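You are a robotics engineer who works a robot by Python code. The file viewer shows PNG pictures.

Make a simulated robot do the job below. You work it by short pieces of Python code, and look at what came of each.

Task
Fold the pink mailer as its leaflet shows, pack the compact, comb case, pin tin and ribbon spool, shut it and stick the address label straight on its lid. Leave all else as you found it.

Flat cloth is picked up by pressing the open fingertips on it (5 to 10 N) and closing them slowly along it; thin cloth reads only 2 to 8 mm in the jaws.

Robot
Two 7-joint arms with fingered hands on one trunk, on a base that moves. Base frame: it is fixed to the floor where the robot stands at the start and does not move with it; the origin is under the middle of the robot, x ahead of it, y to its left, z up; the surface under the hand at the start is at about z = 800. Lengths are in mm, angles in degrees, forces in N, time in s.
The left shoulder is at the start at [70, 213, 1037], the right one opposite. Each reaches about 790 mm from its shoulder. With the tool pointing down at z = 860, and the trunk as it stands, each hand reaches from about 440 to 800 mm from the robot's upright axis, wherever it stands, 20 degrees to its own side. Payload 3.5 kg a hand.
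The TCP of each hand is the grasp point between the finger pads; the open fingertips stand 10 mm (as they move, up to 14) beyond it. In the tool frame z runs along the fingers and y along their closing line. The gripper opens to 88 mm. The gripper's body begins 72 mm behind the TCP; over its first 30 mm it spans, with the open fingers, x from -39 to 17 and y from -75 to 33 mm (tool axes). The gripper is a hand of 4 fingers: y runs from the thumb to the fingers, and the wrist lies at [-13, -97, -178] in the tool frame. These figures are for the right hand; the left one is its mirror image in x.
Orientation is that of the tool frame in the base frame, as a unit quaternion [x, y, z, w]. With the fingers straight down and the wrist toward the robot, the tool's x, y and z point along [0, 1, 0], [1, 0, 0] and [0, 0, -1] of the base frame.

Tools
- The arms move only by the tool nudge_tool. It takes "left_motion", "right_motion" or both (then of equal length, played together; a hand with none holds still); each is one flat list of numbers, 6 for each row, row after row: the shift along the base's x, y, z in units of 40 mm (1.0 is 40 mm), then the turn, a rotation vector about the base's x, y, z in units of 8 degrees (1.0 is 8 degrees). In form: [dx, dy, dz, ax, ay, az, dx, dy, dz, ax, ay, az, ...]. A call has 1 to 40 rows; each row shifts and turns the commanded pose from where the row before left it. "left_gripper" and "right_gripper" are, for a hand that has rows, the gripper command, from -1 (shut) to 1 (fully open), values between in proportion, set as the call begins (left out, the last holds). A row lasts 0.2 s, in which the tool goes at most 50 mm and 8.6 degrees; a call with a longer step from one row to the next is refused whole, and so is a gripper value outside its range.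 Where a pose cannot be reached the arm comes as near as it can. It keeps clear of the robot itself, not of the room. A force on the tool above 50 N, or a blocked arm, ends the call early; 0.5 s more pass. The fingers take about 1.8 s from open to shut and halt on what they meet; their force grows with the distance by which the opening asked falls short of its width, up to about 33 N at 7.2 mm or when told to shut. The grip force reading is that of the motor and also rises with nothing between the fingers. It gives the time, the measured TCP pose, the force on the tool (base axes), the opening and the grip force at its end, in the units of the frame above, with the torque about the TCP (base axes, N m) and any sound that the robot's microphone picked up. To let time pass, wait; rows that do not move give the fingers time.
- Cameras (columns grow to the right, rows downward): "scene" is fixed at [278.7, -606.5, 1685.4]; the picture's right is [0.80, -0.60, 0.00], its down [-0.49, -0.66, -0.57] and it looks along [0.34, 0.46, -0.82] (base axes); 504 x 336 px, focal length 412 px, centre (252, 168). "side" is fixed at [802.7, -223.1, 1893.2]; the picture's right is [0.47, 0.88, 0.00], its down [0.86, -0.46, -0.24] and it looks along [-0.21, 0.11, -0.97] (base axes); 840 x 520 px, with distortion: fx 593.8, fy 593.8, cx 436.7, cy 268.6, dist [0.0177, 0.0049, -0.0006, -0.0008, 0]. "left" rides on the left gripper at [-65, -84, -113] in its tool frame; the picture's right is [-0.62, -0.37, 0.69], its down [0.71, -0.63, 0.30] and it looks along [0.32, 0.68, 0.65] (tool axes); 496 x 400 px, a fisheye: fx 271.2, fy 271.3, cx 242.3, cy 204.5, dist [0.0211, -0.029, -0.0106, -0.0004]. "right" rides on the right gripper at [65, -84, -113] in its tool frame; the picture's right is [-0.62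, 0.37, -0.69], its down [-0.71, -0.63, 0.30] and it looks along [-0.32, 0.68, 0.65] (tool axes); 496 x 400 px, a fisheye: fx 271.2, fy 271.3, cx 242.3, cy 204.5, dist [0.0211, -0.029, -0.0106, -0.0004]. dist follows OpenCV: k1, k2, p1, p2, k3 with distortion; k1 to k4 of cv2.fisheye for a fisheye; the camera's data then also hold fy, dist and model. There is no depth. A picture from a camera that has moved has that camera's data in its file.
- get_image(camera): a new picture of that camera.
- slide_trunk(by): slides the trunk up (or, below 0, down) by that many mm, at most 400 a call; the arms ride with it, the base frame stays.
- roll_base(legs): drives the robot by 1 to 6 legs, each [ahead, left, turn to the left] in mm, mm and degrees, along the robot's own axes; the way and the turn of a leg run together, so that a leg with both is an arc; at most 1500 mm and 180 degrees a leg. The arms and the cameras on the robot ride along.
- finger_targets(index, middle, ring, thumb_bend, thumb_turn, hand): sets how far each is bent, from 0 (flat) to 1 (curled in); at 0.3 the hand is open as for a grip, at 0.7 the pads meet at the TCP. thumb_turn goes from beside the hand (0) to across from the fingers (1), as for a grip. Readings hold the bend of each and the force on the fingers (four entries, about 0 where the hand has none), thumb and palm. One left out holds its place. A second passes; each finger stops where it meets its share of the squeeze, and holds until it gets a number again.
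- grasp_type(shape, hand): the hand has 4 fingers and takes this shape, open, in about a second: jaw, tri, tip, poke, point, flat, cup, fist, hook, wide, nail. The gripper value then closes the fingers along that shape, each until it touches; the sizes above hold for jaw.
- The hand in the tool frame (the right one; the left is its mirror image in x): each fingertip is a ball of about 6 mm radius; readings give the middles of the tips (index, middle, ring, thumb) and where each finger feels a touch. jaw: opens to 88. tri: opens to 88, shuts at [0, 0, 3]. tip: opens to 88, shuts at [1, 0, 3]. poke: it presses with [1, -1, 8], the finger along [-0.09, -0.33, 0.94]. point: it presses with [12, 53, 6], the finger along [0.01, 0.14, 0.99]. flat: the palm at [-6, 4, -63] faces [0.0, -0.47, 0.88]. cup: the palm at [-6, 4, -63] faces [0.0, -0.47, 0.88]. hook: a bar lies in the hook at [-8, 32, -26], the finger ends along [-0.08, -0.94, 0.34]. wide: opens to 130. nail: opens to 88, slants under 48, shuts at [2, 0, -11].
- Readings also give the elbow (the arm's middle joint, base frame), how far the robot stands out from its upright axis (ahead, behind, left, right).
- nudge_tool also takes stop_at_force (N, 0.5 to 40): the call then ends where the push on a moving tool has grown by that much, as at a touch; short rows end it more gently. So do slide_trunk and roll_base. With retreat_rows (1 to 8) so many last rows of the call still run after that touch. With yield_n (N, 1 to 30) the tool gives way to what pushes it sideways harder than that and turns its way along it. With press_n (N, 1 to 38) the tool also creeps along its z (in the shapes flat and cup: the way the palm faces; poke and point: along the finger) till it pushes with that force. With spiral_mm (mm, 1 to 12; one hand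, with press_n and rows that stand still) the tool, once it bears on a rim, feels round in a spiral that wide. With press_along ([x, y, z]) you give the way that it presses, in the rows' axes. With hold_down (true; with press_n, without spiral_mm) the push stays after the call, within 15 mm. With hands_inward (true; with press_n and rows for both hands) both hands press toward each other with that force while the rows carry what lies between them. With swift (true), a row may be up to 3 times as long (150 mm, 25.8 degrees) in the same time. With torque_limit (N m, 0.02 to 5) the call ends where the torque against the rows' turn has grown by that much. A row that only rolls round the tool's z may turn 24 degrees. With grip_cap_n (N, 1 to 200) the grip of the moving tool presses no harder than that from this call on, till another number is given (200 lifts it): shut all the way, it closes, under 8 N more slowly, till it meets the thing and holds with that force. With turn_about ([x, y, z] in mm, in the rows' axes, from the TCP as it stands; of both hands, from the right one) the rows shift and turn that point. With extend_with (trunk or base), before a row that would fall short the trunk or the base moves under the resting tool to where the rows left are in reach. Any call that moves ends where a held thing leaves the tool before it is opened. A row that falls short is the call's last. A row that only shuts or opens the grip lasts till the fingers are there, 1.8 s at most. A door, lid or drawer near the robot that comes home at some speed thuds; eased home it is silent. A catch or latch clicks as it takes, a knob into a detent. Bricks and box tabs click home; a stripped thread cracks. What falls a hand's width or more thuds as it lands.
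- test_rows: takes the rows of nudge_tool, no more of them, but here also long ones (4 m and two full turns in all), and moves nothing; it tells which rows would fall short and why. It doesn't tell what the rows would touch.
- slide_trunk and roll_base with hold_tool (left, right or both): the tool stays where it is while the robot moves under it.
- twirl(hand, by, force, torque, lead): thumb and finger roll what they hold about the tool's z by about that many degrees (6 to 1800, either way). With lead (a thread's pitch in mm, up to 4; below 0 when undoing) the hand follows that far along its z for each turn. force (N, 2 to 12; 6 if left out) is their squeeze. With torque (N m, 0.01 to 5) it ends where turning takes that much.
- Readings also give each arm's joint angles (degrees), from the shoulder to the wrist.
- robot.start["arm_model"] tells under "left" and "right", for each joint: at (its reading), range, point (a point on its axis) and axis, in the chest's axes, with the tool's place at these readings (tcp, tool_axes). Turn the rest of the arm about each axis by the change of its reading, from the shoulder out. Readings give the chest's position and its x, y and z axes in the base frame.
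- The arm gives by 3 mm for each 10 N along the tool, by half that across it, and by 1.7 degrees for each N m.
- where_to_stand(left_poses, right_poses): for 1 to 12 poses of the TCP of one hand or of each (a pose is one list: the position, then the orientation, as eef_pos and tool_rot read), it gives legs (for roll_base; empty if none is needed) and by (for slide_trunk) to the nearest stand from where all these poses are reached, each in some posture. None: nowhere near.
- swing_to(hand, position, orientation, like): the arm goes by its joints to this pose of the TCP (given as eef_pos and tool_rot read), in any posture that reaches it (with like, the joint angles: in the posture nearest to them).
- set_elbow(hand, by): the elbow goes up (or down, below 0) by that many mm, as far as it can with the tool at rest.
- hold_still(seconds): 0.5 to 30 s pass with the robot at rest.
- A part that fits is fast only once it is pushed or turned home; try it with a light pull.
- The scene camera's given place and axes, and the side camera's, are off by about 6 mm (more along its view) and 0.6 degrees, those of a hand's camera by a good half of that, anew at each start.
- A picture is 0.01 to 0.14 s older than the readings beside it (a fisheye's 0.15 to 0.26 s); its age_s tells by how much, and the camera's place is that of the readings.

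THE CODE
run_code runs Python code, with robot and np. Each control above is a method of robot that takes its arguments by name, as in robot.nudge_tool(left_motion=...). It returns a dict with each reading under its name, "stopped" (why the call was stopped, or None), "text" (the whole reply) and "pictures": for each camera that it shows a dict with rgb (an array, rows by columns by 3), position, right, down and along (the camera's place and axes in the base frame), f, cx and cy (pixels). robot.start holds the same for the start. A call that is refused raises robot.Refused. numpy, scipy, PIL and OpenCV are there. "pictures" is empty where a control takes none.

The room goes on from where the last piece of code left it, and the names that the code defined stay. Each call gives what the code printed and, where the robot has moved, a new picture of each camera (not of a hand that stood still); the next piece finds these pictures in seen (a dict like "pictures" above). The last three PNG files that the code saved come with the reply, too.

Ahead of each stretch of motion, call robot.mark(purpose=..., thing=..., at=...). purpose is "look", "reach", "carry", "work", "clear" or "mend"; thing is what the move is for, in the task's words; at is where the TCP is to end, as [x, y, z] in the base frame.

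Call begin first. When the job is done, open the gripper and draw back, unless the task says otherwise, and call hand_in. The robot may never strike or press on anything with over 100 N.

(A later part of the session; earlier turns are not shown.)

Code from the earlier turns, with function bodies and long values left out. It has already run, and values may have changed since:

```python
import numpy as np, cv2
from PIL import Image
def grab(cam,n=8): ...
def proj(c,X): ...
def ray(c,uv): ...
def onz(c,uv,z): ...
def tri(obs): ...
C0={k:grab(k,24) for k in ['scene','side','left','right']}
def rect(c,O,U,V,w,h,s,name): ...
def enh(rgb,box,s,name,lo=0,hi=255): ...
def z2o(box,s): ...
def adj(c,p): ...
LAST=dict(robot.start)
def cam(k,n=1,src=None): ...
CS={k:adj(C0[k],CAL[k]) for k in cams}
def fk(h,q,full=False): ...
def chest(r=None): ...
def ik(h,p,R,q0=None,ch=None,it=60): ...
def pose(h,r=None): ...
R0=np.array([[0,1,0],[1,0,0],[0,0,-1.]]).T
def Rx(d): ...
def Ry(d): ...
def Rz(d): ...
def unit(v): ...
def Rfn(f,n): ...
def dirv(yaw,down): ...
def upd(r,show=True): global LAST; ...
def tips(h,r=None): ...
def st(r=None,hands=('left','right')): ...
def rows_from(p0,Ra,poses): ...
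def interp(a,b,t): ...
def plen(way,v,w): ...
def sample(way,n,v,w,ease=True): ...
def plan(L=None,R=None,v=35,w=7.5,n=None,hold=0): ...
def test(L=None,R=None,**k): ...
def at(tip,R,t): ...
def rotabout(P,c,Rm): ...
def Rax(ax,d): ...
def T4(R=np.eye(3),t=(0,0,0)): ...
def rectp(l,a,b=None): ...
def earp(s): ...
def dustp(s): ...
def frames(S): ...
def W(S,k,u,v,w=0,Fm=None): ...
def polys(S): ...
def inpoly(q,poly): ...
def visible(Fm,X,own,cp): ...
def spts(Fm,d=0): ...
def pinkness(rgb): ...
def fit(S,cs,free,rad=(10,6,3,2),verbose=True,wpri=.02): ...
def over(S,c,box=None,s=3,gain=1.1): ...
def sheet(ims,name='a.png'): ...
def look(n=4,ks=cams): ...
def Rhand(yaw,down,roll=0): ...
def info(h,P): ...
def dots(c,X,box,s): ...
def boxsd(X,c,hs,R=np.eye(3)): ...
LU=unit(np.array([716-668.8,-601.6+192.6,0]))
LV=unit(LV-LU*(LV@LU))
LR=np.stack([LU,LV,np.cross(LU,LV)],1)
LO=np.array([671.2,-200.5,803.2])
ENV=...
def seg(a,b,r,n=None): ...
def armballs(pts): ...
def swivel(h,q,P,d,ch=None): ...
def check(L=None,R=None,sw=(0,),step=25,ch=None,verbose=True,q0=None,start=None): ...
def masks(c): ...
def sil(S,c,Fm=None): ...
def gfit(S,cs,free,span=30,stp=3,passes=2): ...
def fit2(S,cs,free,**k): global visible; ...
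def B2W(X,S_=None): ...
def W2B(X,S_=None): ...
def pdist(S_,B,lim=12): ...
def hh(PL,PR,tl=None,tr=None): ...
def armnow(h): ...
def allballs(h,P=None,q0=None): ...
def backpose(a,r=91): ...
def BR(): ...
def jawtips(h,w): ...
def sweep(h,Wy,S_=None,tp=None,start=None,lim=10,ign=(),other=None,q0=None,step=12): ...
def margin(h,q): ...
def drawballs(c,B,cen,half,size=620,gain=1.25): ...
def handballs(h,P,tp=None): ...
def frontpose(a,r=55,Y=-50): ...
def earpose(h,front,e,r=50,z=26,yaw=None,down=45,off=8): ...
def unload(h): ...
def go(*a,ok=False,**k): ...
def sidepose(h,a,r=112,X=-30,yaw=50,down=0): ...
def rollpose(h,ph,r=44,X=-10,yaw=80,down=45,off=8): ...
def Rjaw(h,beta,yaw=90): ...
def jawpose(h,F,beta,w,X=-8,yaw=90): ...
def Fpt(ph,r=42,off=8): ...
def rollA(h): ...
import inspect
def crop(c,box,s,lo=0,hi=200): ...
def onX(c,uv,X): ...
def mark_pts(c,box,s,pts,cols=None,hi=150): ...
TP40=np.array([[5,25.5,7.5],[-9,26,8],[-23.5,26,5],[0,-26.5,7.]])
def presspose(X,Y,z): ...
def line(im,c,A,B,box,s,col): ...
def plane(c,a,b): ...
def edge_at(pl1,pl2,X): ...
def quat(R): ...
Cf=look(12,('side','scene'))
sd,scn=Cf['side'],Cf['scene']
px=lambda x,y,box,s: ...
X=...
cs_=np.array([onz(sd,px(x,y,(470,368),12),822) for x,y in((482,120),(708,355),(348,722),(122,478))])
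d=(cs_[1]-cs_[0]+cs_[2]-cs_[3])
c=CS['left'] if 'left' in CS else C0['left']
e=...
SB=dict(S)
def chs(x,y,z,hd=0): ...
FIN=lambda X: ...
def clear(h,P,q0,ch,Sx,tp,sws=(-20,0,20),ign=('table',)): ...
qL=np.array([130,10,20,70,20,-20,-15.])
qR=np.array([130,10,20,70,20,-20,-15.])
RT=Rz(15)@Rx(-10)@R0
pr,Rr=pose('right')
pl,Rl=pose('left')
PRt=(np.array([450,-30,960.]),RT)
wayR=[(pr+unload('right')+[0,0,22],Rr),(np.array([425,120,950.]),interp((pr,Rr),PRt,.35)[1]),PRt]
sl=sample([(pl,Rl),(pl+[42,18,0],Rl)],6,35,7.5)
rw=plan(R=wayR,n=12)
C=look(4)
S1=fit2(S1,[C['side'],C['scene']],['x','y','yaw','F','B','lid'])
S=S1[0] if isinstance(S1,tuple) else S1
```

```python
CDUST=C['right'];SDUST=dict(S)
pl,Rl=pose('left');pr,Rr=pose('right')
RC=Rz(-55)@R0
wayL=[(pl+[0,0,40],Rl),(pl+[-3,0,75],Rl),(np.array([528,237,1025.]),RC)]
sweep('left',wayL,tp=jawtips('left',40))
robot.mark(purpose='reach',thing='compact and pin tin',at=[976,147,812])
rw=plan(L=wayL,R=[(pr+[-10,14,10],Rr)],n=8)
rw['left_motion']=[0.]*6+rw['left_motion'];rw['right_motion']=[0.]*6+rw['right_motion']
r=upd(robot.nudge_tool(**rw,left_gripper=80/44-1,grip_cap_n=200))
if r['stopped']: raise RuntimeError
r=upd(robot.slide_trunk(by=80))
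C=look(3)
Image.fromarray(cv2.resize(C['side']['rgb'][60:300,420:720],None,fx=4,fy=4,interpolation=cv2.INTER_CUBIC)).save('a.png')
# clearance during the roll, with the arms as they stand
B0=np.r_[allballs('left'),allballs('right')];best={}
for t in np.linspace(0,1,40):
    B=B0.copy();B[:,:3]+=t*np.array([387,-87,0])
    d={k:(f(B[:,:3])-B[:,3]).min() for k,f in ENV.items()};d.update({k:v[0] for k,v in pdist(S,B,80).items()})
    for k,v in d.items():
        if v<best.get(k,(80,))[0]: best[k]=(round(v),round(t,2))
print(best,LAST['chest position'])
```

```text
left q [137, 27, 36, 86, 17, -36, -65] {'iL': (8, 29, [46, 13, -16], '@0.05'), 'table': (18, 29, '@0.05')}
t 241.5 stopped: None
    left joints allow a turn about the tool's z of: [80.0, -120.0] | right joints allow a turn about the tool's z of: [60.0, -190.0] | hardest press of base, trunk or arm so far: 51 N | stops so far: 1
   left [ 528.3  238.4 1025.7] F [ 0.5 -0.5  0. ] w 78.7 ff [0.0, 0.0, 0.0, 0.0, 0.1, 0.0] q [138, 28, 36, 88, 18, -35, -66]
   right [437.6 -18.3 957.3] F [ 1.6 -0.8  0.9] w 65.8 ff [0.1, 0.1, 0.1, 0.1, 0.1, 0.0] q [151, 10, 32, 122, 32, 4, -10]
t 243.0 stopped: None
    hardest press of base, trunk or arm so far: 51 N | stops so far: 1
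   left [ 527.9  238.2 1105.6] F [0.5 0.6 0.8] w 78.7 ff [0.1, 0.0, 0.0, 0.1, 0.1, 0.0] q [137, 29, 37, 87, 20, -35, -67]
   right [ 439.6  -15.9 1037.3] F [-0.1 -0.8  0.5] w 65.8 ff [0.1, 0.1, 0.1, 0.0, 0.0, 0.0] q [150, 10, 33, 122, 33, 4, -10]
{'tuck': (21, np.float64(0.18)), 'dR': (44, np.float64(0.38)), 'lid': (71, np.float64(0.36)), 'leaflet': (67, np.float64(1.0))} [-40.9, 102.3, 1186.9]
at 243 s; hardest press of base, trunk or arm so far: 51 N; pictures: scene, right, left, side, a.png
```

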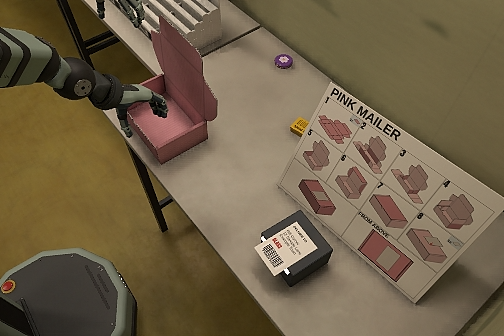

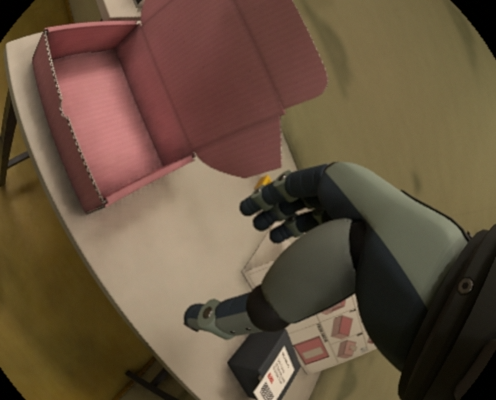

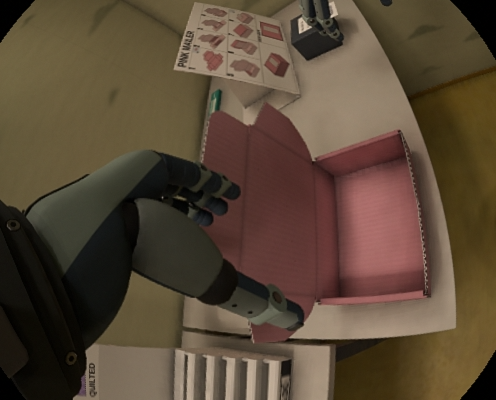

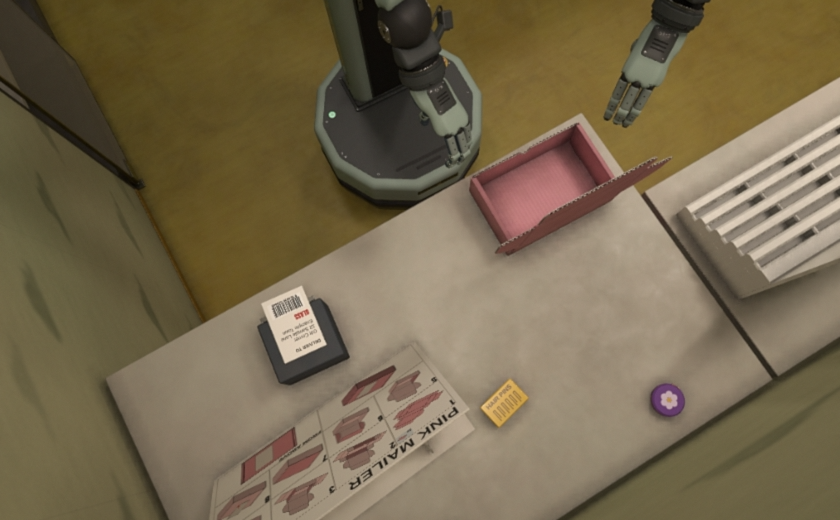

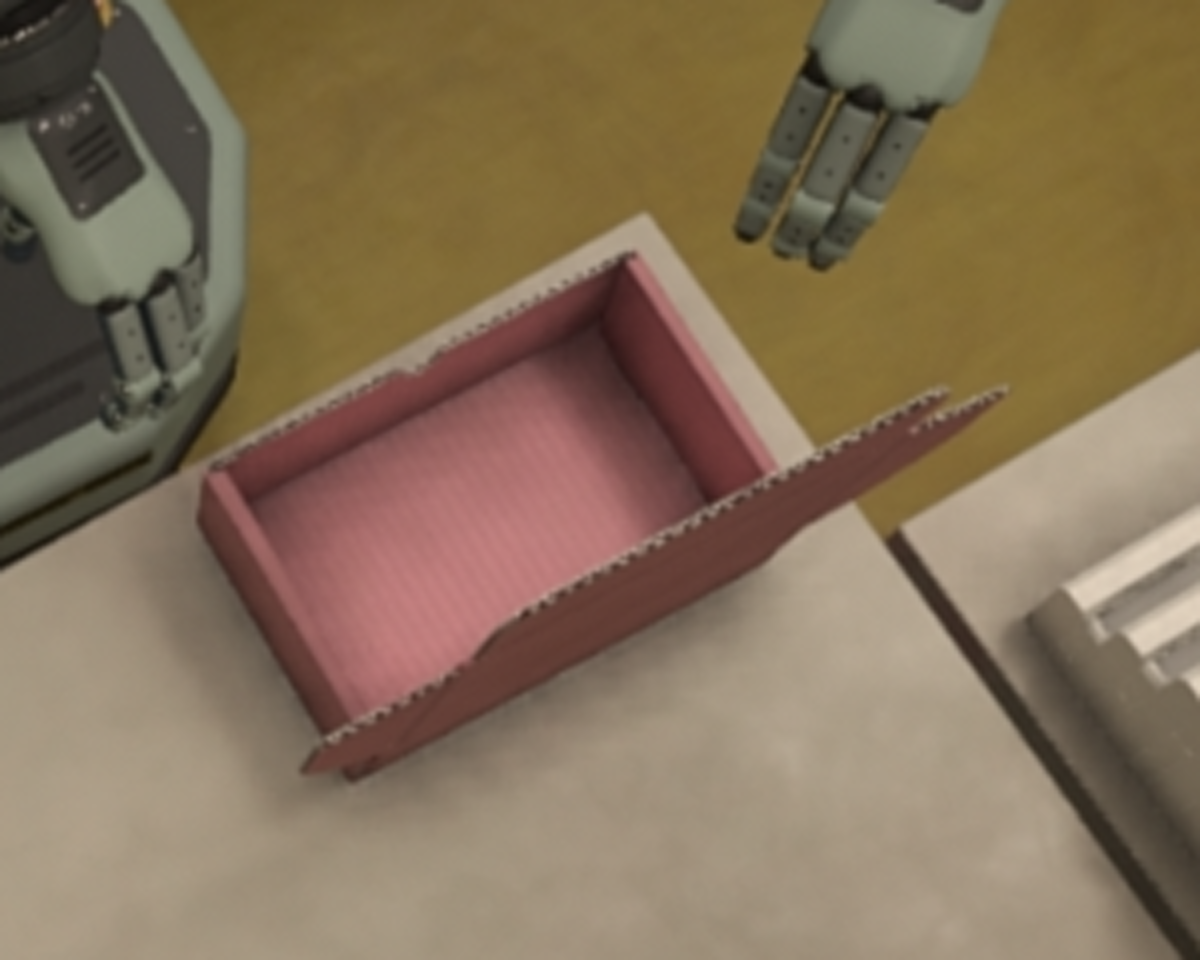

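```python
CA=look(6,('left','right'))
robot.mark(purpose='reach',thing='compact and pin tin',at=[915,151,1105])
r=upd(robot.roll_base(legs=[[385,-87,0]]))
print(LAST['robot x, y, heading'])
C=look(8)
Image.fromarray(cv2.resize(C['left']['rgb'],None,fx=3,fy=3,interpolation=cv2.INTER_CUBIC)).save('a.png')
```

```text
t 246.5 stopped: None
    hardest press of base, trunk or arm so far: 51 N | stops so far: 1
   left [ 912.6  148.2 1105. ] F [-0.6  0.   0.5] w 78.7 ff [0.1, 0.0, 0.0, 0.0, 0.0, 0.0] q [137, 29, 37, 87, 20, -35, -67]
   right [ 821.2 -105.4 1038. ] F [-0.4  0.2 -0.2] w 65.8 ff [0.1, 0.0, 0.0, 0.0, 0.1, 0.0] q [150, 10, 33, 122, 33, 4, -10]
[337.4, 13.4, -0.3]
at 247 s; hardest press of base, trunk or arm so far: 51 N; pictures: scene, right, left, side, a.png
```

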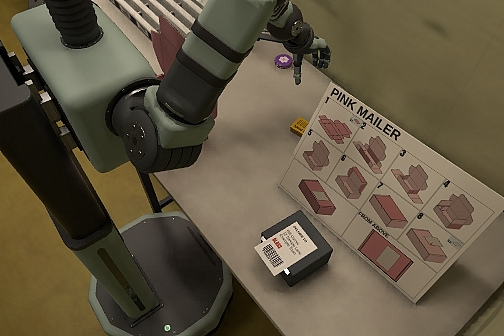

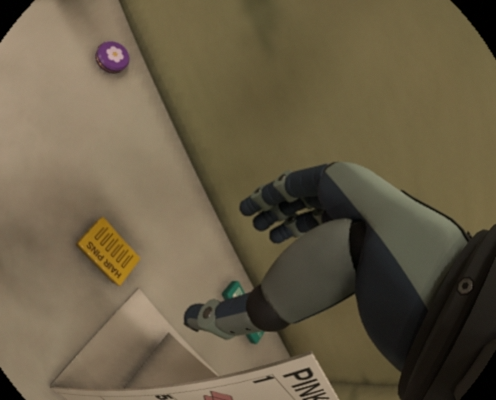

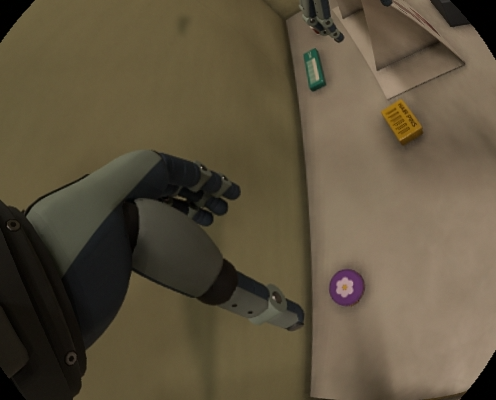

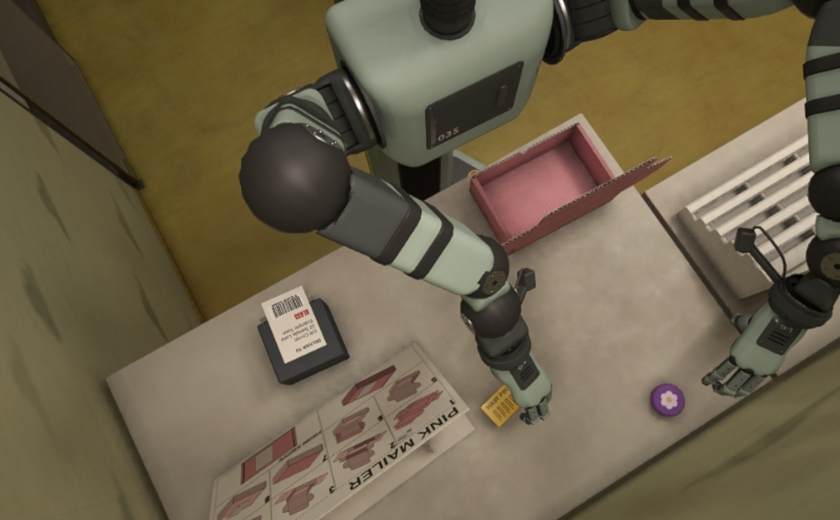

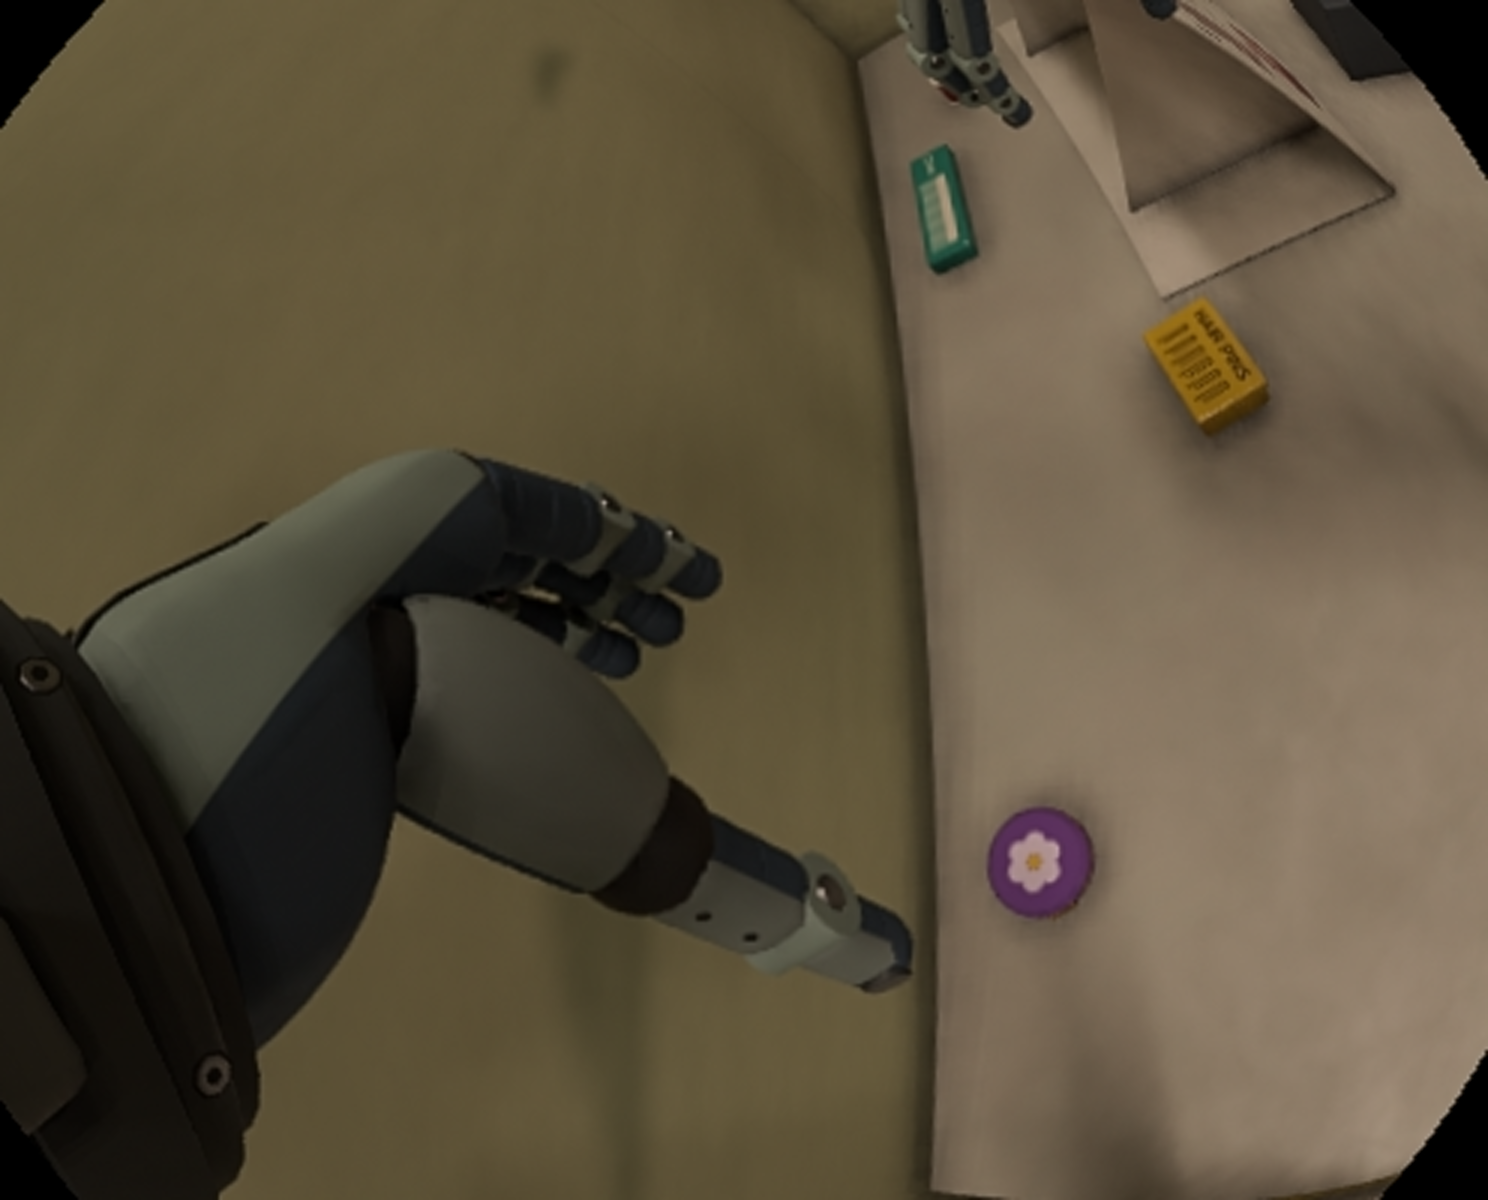

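```python
cl,cr=C['left'],C['right']
f3=lambda x,y:np.array([(x+.5)/3-.5,(y+.5)/3-.5])
print('back edge',[onz(cl,f3(*u),802).round() for u in((933,1150),(935,860),(925,600),(905,380),(880,190),(860,62))])
print('back edge side',[onz(C['side'],np.array(u,float),802).round() for u in((560,519),(660,452),(770,378))])
print('compact',onz(cl,f3(1034,861),821).round(1),onz(cr,np.array([114.5,54.]),821).round(1))
print('tin',np.array([onz(cl,f3(*u),824) for u in((1143,337),(1202,298),(1267,378),(1203,419))]).round(1))
print('comb',np.array([onz(cl,f3(*u),822) for u in((910,160),(947,145),(976,243),(930,260))]).round(1))
print('red',onz(cl,f3(946,93),815).round())
Image.fromarray(np.hstack([crop(cl,(285,5,360,100),9,0,200),crop(cr,(210,265,285,360),9,0,200)])).save('a.png')
Image.fromarray(crop(CA['left'],(170,20,290,140),8,0,200)).save('b.png')
```

```text
back edge [array([1041.,  312.,  802.]), array([1049.,  141.,  802.]), array([1054.,  -21.,  802.]), array([1061., -200.,  802.]), array([1069., -431.,  802.]), array([1077., -686.,  802.])]
back edge side [array([1057., -122.,  802.]), array([1047.,   89.,  802.]), array([1033.,  334.,  802.])]
compact [978.3 146.9 821. ] [975.9 146.4 821. ]
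tin [[ 876.8 -139.   824. ]
 [ 833.7 -151.5  824. ]
 [ 812.4  -84.1  824. ]
 [ 855.1  -71.7  824. ]]
comb [[1022.8 -420.5  822. ]
 [ 985.  -413.7  822. ]
 [ 977.  -280.2  822. ]
 [1017.4 -285.6  822. ]]
red [ 977. -504.  815.]
at 247 s; hardest press of base, trunk or arm so far: 51 N; pictures: a.png, b.png
```

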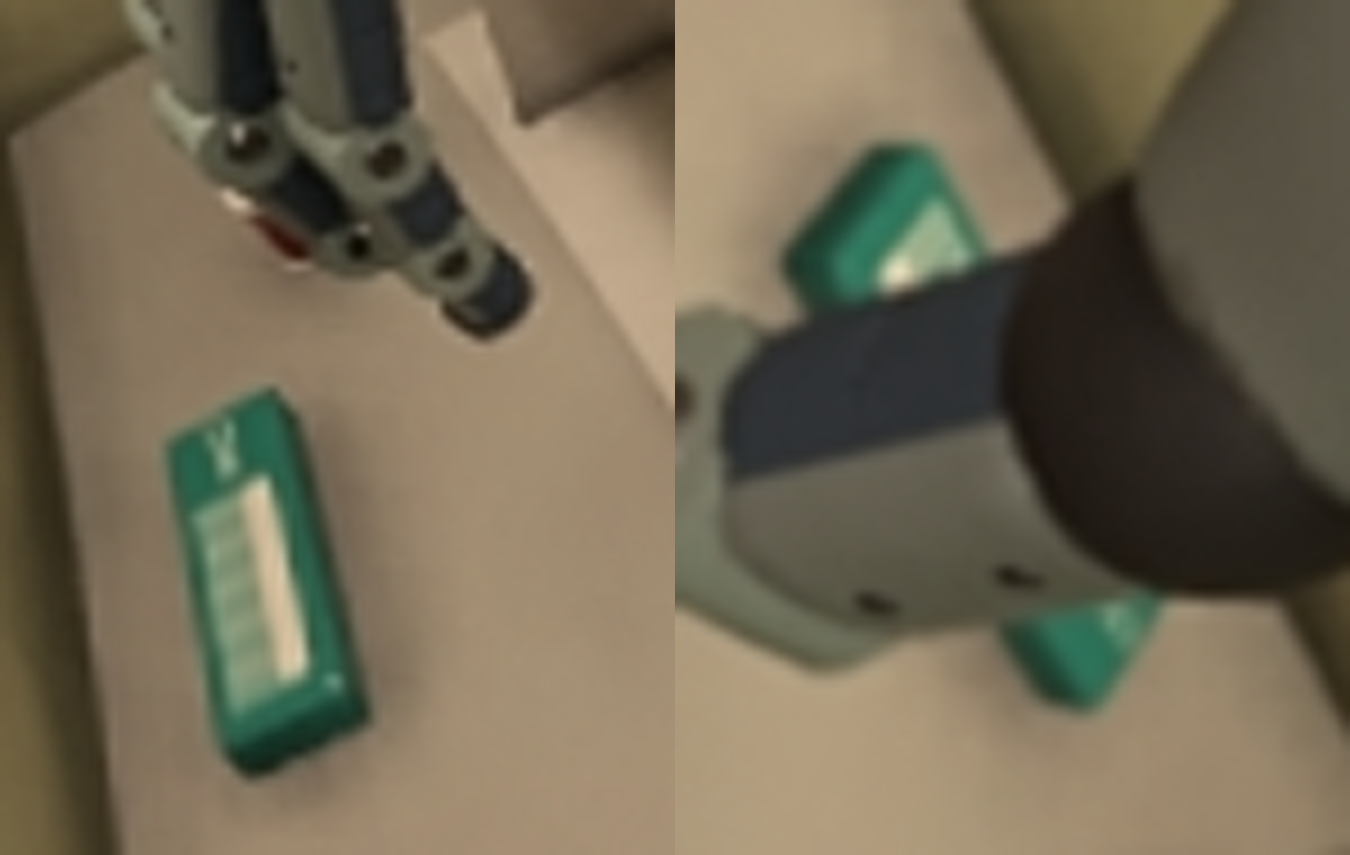

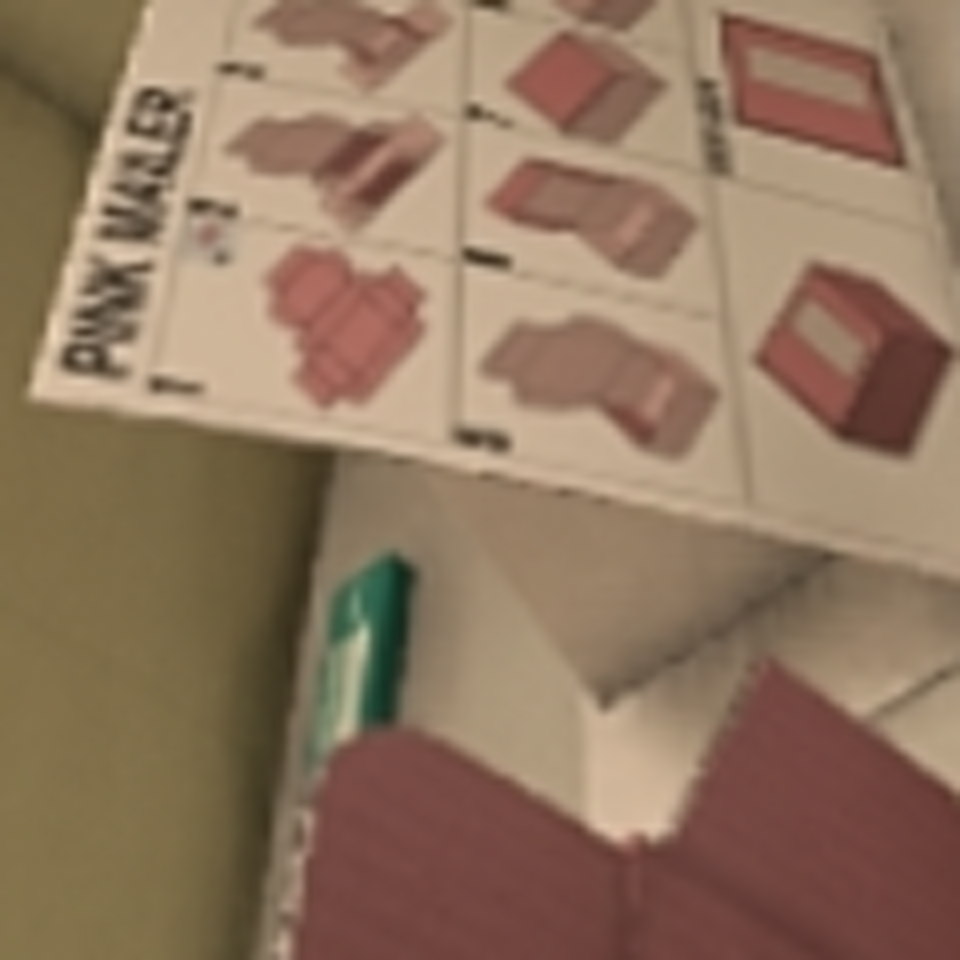

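```python
ENV['wall']=lambda X:boxsd(X,(1145,-195,1200),(80,1500,1200),Rz(2.28))
GR=(np.array([843.3,-111.2,815.])+RT@np.array([3.,0,0]),RT)
GL=(np.array([976.5,147,814.])-RC@np.array([3.,0,0]),RC)
wl_=[(GL[0]+[-10,0,130],RC)];wr_=[(GR[0]+[-3,6,110],RT),(GR[0]+[0,0,45],RT)]
sweep('left',wl_+[GL],tp=jawtips('left',80));sweep('right',wr_+[GR],tp=jawtips('right',66))
robot.mark(purpose='reach',thing='compact and pin tin',at=GL[0].round().tolist())
go(L=wl_,R=wr_,v=40)
C=look(8)
Image.fromarray(np.hstack([mark_pts(C['left'],(230,0,430,200),4.5,[],hi=220),cv2.resize(mark_pts(C['right'],(60,130,300,370),3.75,[np.r_[c_[:2],824] for c_ in cs_],hi=220),(900,900))])).save('a.png')
Image.fromarray(mark_pts(C['left'],(0,0,496,400),3,[np.array([976.5,147,821.])],hi=220)).save('b.png')
```

```text
left q [90, 17, 37, 52, 1, -27, -76] {'table': (2, 29, '@1.00')}
right q [111, 2, 22, 106, 23, 32, -14] {'table': (2, 29, '@1.00')}
t 248.2 stopped: None
    left joints allow a turn about the tool's z of: [40.0, -110.0] | right joints allow a turn about the tool's z of: [90.0, -230.0] | hardest press of base, trunk or arm so far: 51 N | stops so far: 1
   left [964.1 145.9 944.2] F [-0.5  0.1 -0.2] w 78.7 ff [0.0, 0.1, 0.0, 0.1, 0.0, 0.0] q [113, 23, 35, 72, 8, -27, -71]
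   right [ 844.8 -107.   859.3] F [-0.3  0.6  0.5] w 65.8 ff [0.0, 0.0, 0.0, 0.0, 0.1, 0.0] q [119, 3, 24, 112, 25, 29, -12]
at 248 s; hardest press of base, trunk or arm so far: 51 N; pictures: scene, right, left, side, a.png, b.png
```

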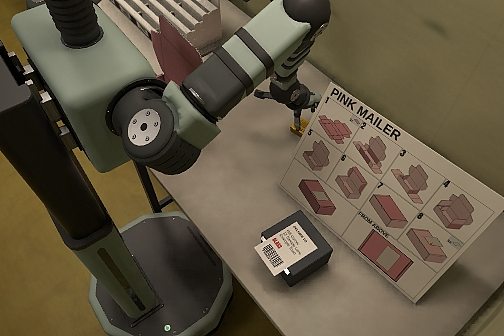

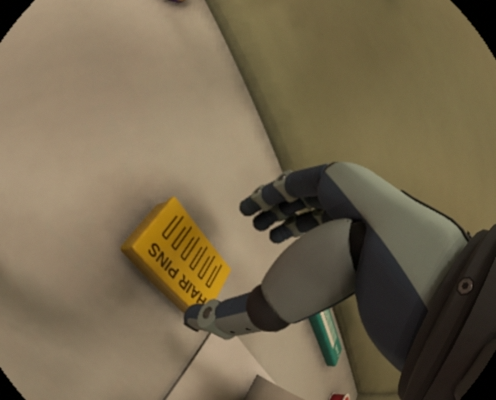

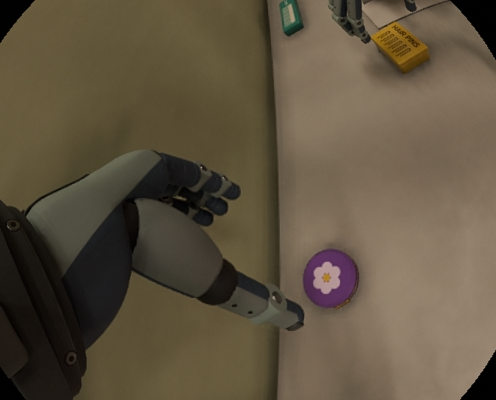

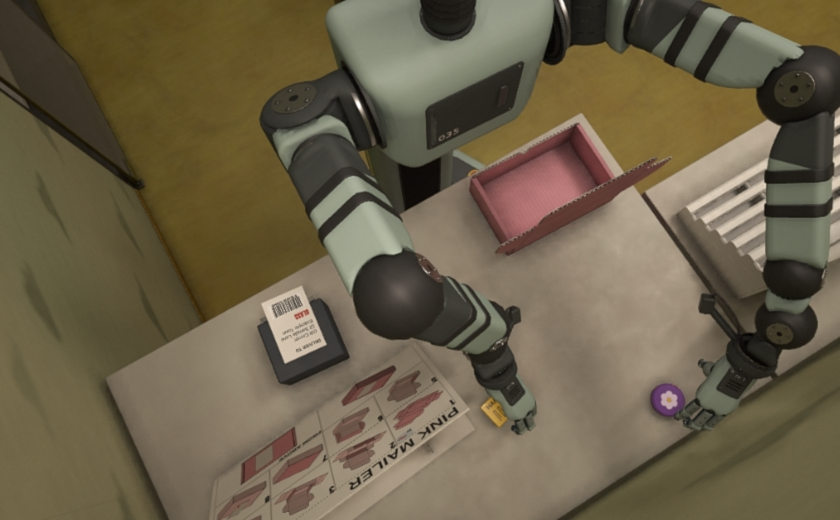

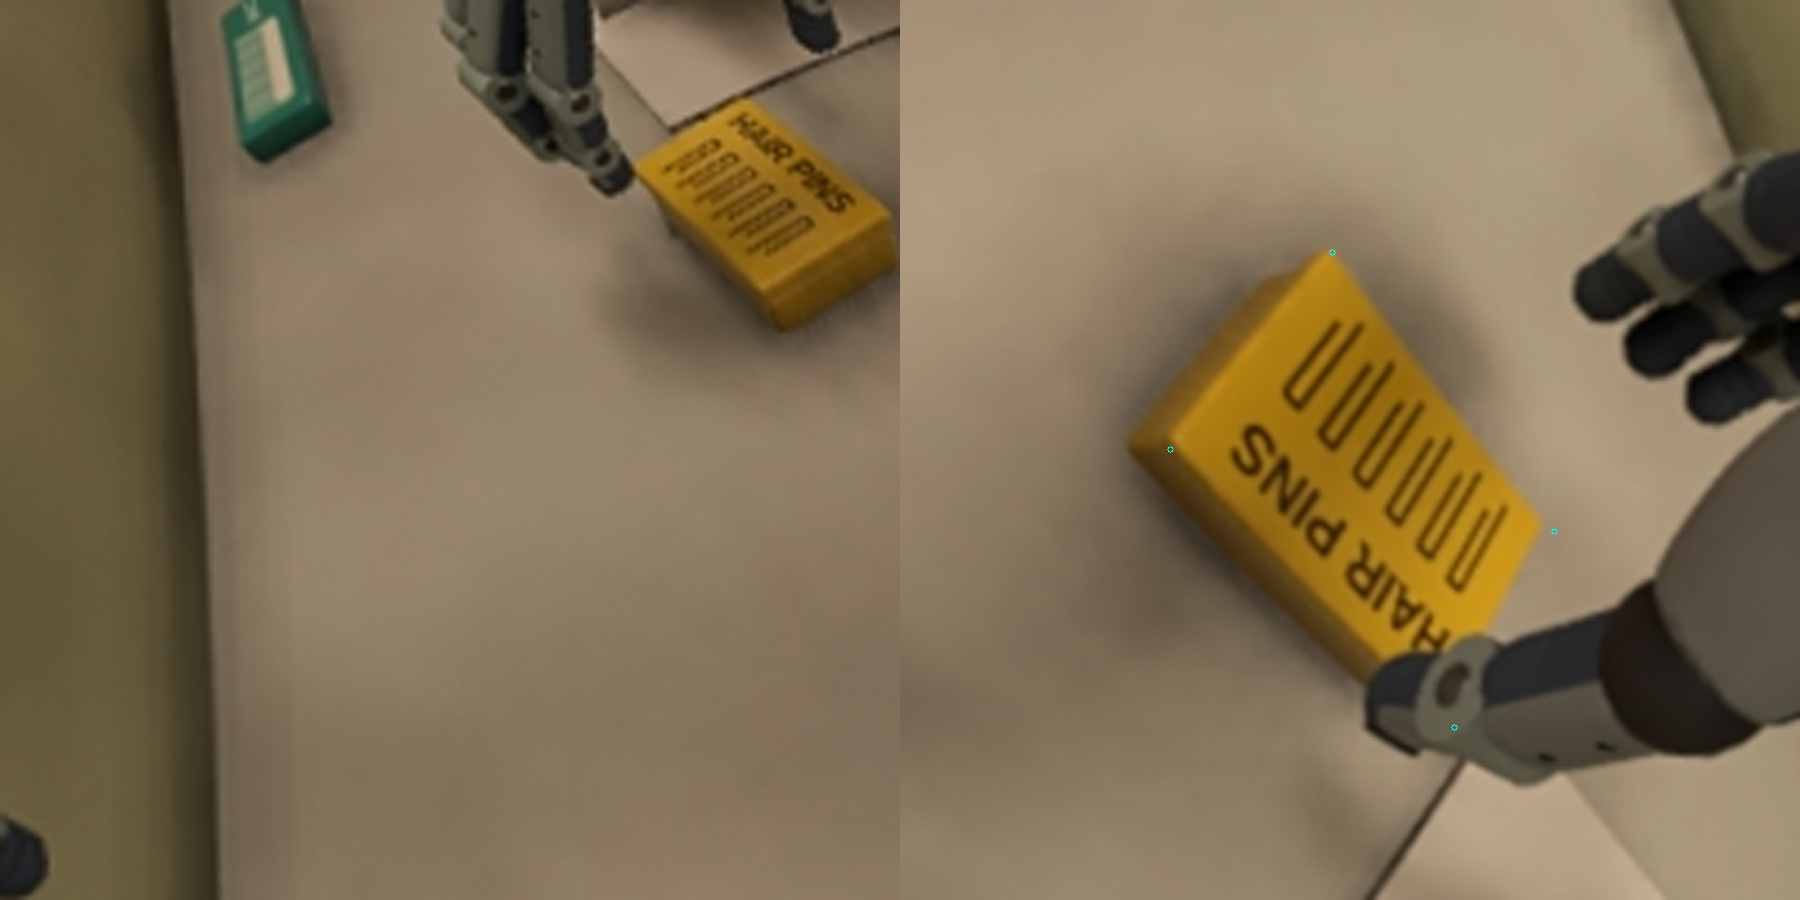

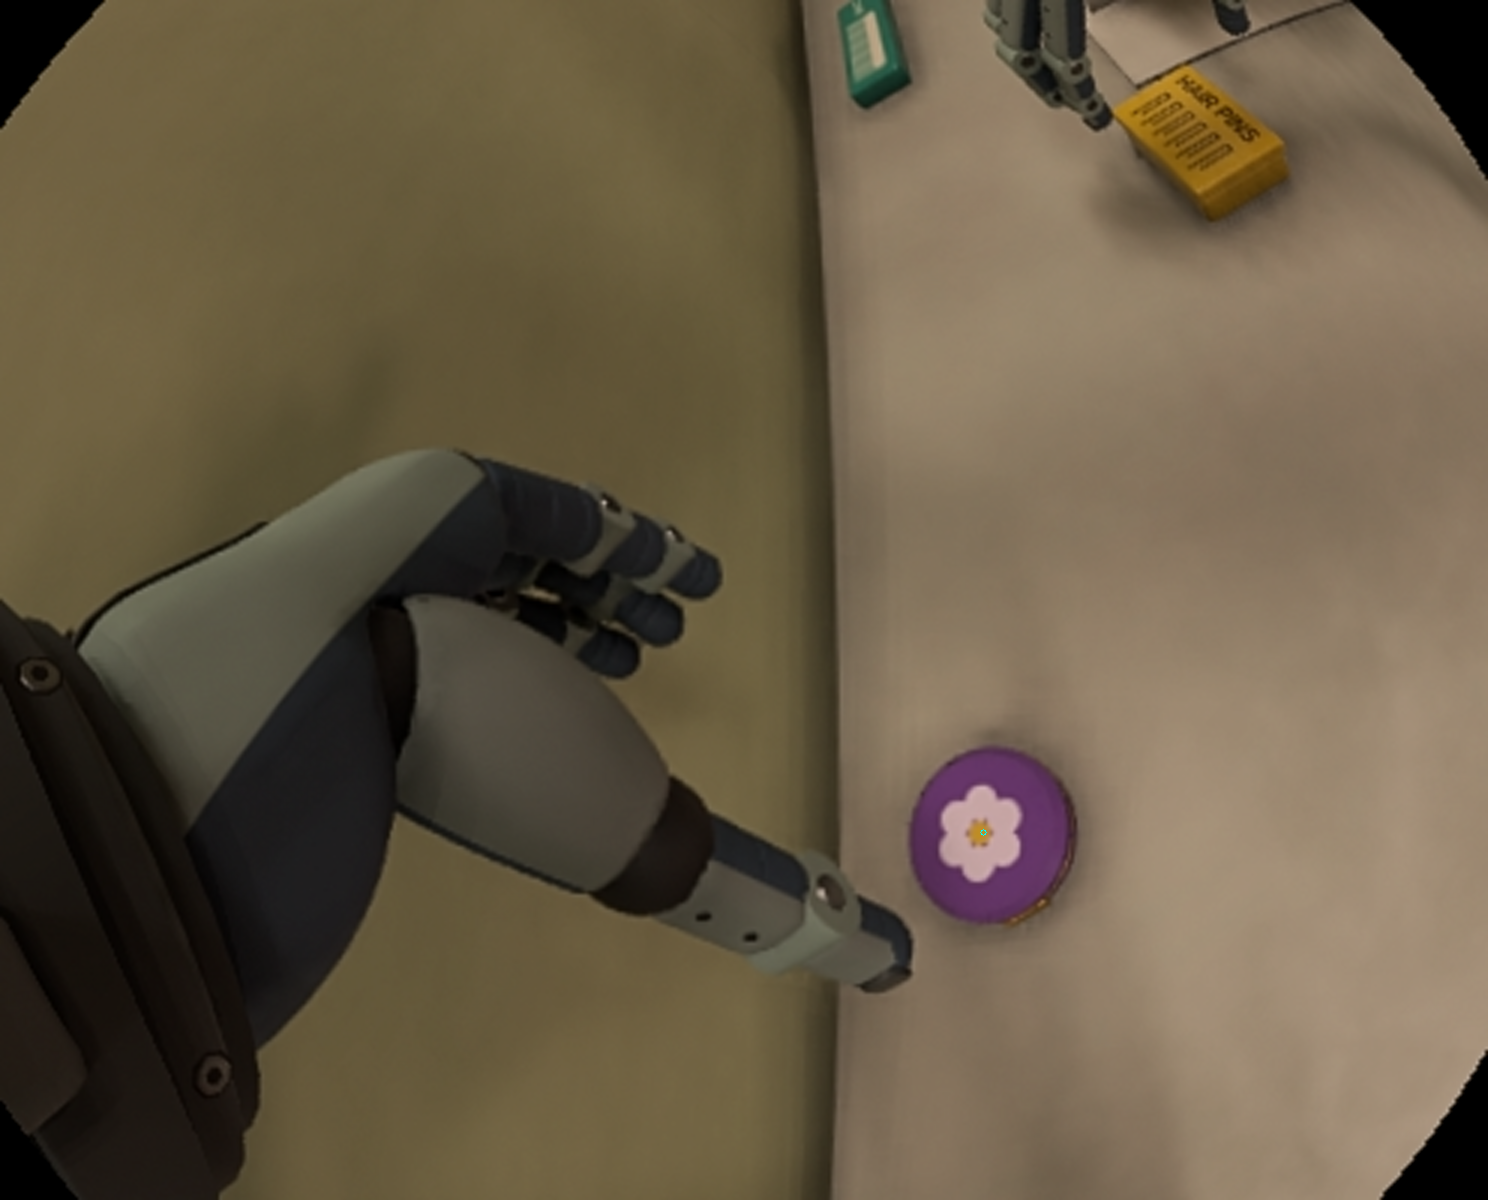

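```python
CB=C
GL=(np.array([977,147,814.])-RC@np.array([3.,0,0]),RC)
GR=(np.array([842.8,-110.5,815.])+RT@np.array([3.,0,0]),RT)
go(L=[(GL[0]+[0,0,35],RC),GL],R=[GR],v=30)
r=upd(robot.nudge_tool(left_motion=[0.]*6,right_motion=[0.]*6,left_gripper=-1,right_gripper=-1,grip_cap_n=12))
print(LAST['left_fingertips'],LAST['right_fingertips'],LAST['left_touch'],LAST['right_touch'])
C=look(6,('left','right'))
Image.fromarray(np.hstack([cv2.resize(C[k]['rgb'],None,fx=1.9,fy=1.9,interpolation=cv2.INTER_CUBIC) for k in('left','right')])).save('a.png')
```

```text
t 249.9 stopped: None
    left joints allow a turn about the tool's z of: [20.0, -100.0] | right joints allow a turn about the tool's z of: [90.0, -240.0] | hardest press of base, trunk or arm so far: 51 N | stops so far: 1
   left [974.4 144.2 816.2] F [-0.5 -0.2 -0.2] w 78.7 ff [0.0, 0.0, 0.0, 0.1, 0.0, 0.0] q [92, 17, 34, 54, -1, -26, -74]
   right [ 839.7 -109.6  813.8] F [-0.4  0.2  0.6] w 65.8 ff [0.0, 0.1, 0.0, 0.0, 0.0, 0.1] q [111, 1, 22, 108, 24, 33, -12]
t 251.8 stopped: None
    left joints allow a turn about the tool's z of: [20.0, -100.0] | right joints allow a turn about the tool's z of: [90.0, -240.0] | hardest press of base, trunk or arm so far: 51 N | stops so far: 1
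   left [974.9 144.6 816. ] F [-0.4  0.1 -0.4] w 49.3 ff [6.2, 3.5, 1.4, 0.0, 11.0, 0.0] q [92, 17, 34, 54, -1, -26, -74]
   right [ 840.  -109.7  813.6] F [-0.2  0.   0.6] w 40.3 ff [6.8, 3.8, 2.0, 0.0, 12.4, 0.1] q [111, 1, 22, 108, 23, 33, -12]
[[-6.6, 28.1, 3.3], [9.0, 30.6, 2.7], [22.4, 28.3, -0.4], [0.1, -33.4, 1.9]] [[5.3, 24.5, 3.1], [-8.7, 26.5, 3.4], [-23.3, 26.5, 0.1], [1.3, -27.9, 2.0]] [[-5.1, 25.5, 3.2], [7.8, 27.6, 4.6], [21.3, 25.4, 1.4], [1.2, -28.1, 2.2]] [[5.3, 22.0, 2.7], [-8.9, 22.1, 0.8], [-23.3, 22.2, 0.2], [0.1, -24.9, 0.5]]
at 252 s; hardest press of base, trunk or arm so far: 51 N; pictures: scene, right, left, side, a.png
```

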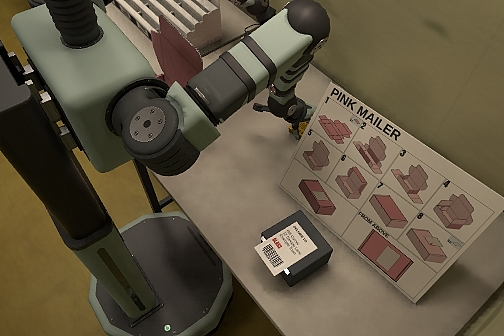

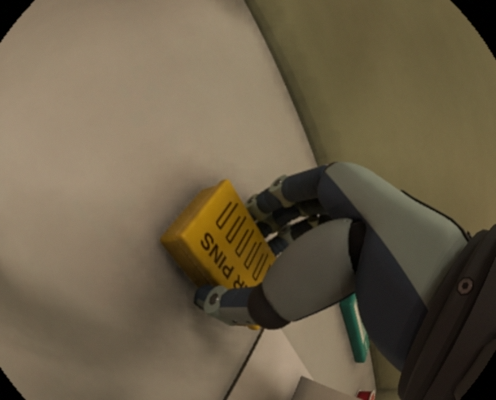

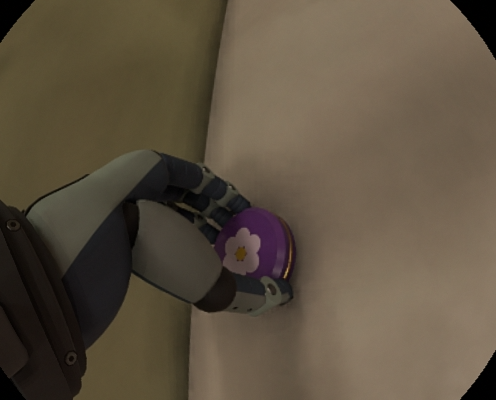

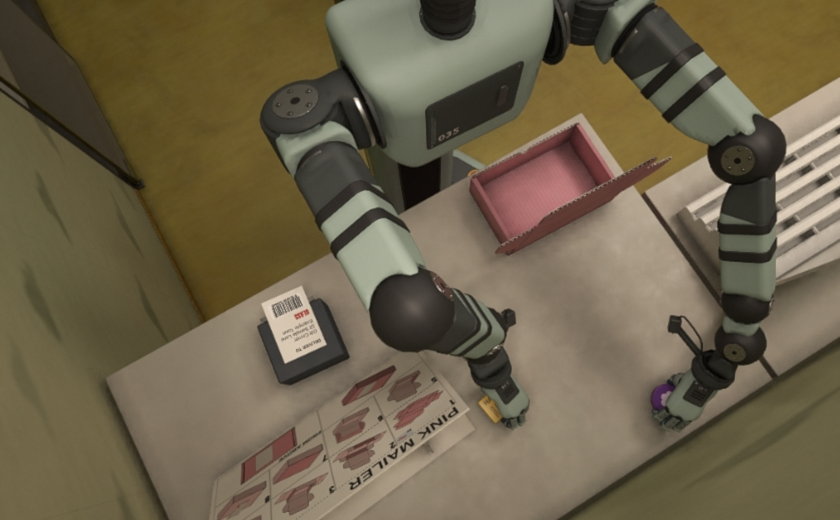

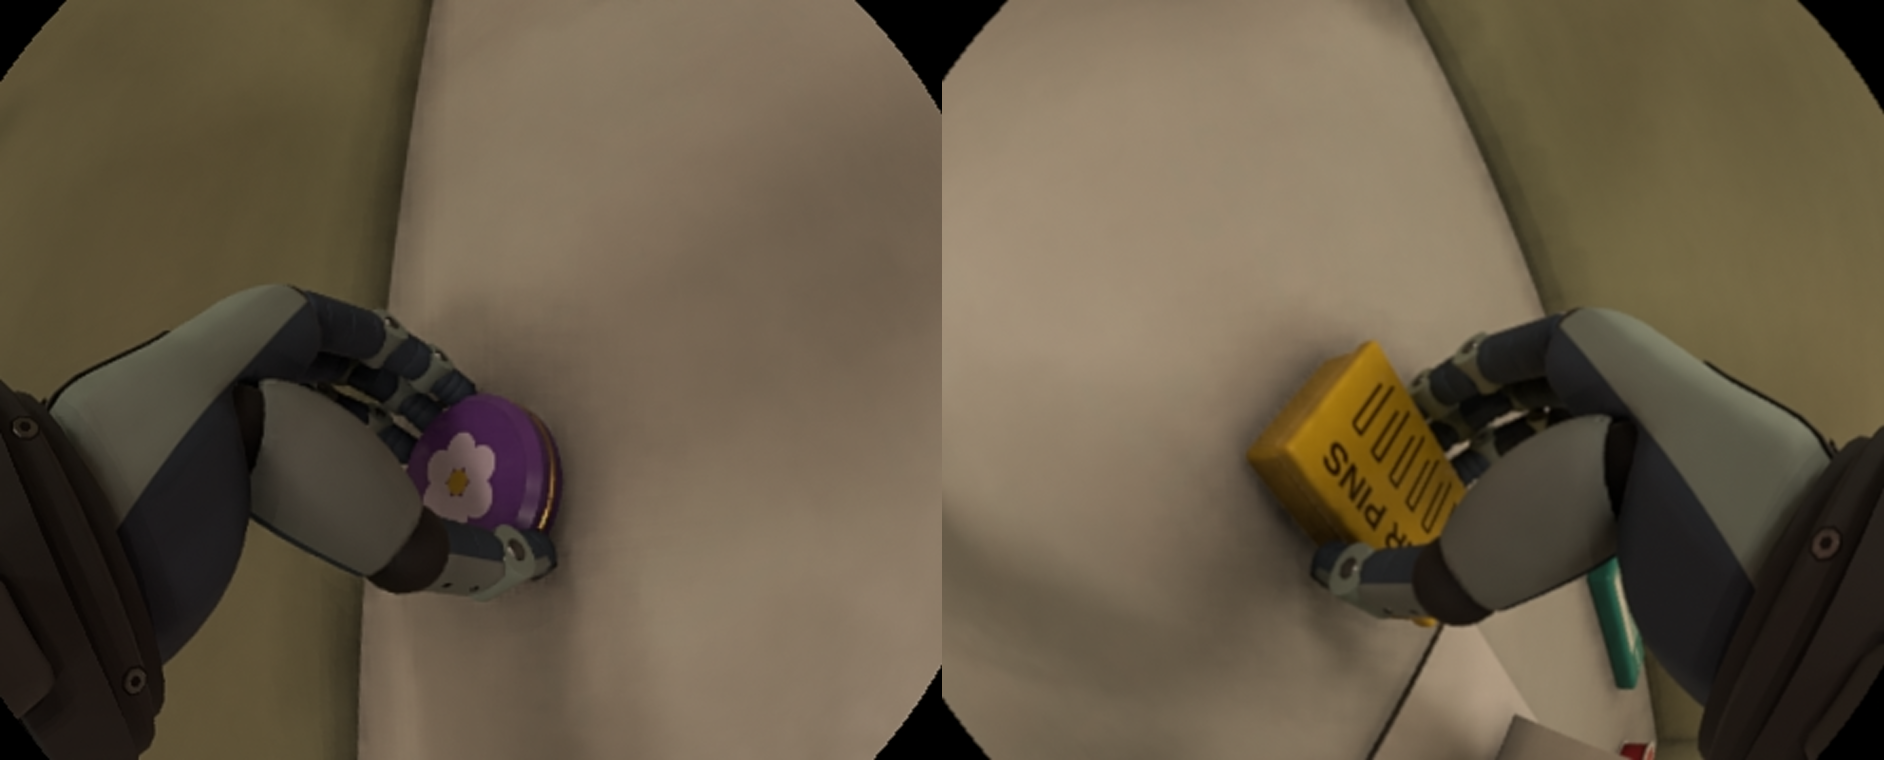

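```python
pl,Rl=pose('left');pr,Rr=pose('right')
wl_=[(pl+[0,0,40],Rl),(np.array([900,152,1030.]),Rl),(np.array([820,160,1115.]),Rl)]
wr_=[(pr+[0,0,40],Rr),(np.array([810,-85,950.]),Rr),(np.array([765,-65,1040.]),Rr)]
sweep('left',wl_,tp=jawtips('left',52));sweep('right',wr_,tp=jawtips('right',42))
robot.mark(purpose='carry',thing='compact and pin tin',at=[559,209,818])
go(L=wl_,R=wr_,v=42)
C=look(12,('left','right'));CC=C
Image.fromarray(np.hstack([cv2.resize(C[k]['rgb'],None,fx=1.9,fy=1.9,interpolation=cv2.INTER_CUBIC) for k in('left','right')])).save('a.png')
uv=proj(C['left'],np.array([[980,-450,815.]]))[0].round().astype(int);print(uv)
bx=(uv[0]-45,max(0,uv[1]-40),uv[0]+45,max(0,uv[1]-40)+90);print(bx)
Image.fromarray(crop(C['left'],bx,12,0,200)).save('b.png')
```

```text
left q [153, 37, 31, 111, 20, -29, -63] {'table': (16, 29, '@0.03')}
right q [154, 4, 42, 132, 38, 6, 6] {'table': (12, 29, '@0.05')}
t 254.3 stopped: None
    left joints allow a turn about the tool's z of: [170.0, -140.0] | right joints allow a turn about the tool's z of: [40.0, -170.0] | hardest press of base, trunk or arm so far: 51 N | stops so far: 1
   left [ 820.3  159.9 1113.2] F [ 0.5 -0.3 -0.5] w 48.7 ff [6.3, 3.5, 1.1, 0.0, 10.6, 0.0] q [152, 39, 34, 111, 23, -28, -64]
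   right [ 765.3  -64.7 1040.8] F [-0.3 -0.2 -1.3] w 40.0 ff [6.7, 4.1, 1.8, 0.1, 12.3, 0.0] q [154, 4, 42, 132, 38, 6, 6]
[288  55]
(np.int64(243), np.int64(15), np.int64(333), np.int64(105))
at 254 s; hardest press of base, trunk or arm so far: 51 N; pictures: scene, right, left, side, a.png, b.png
```

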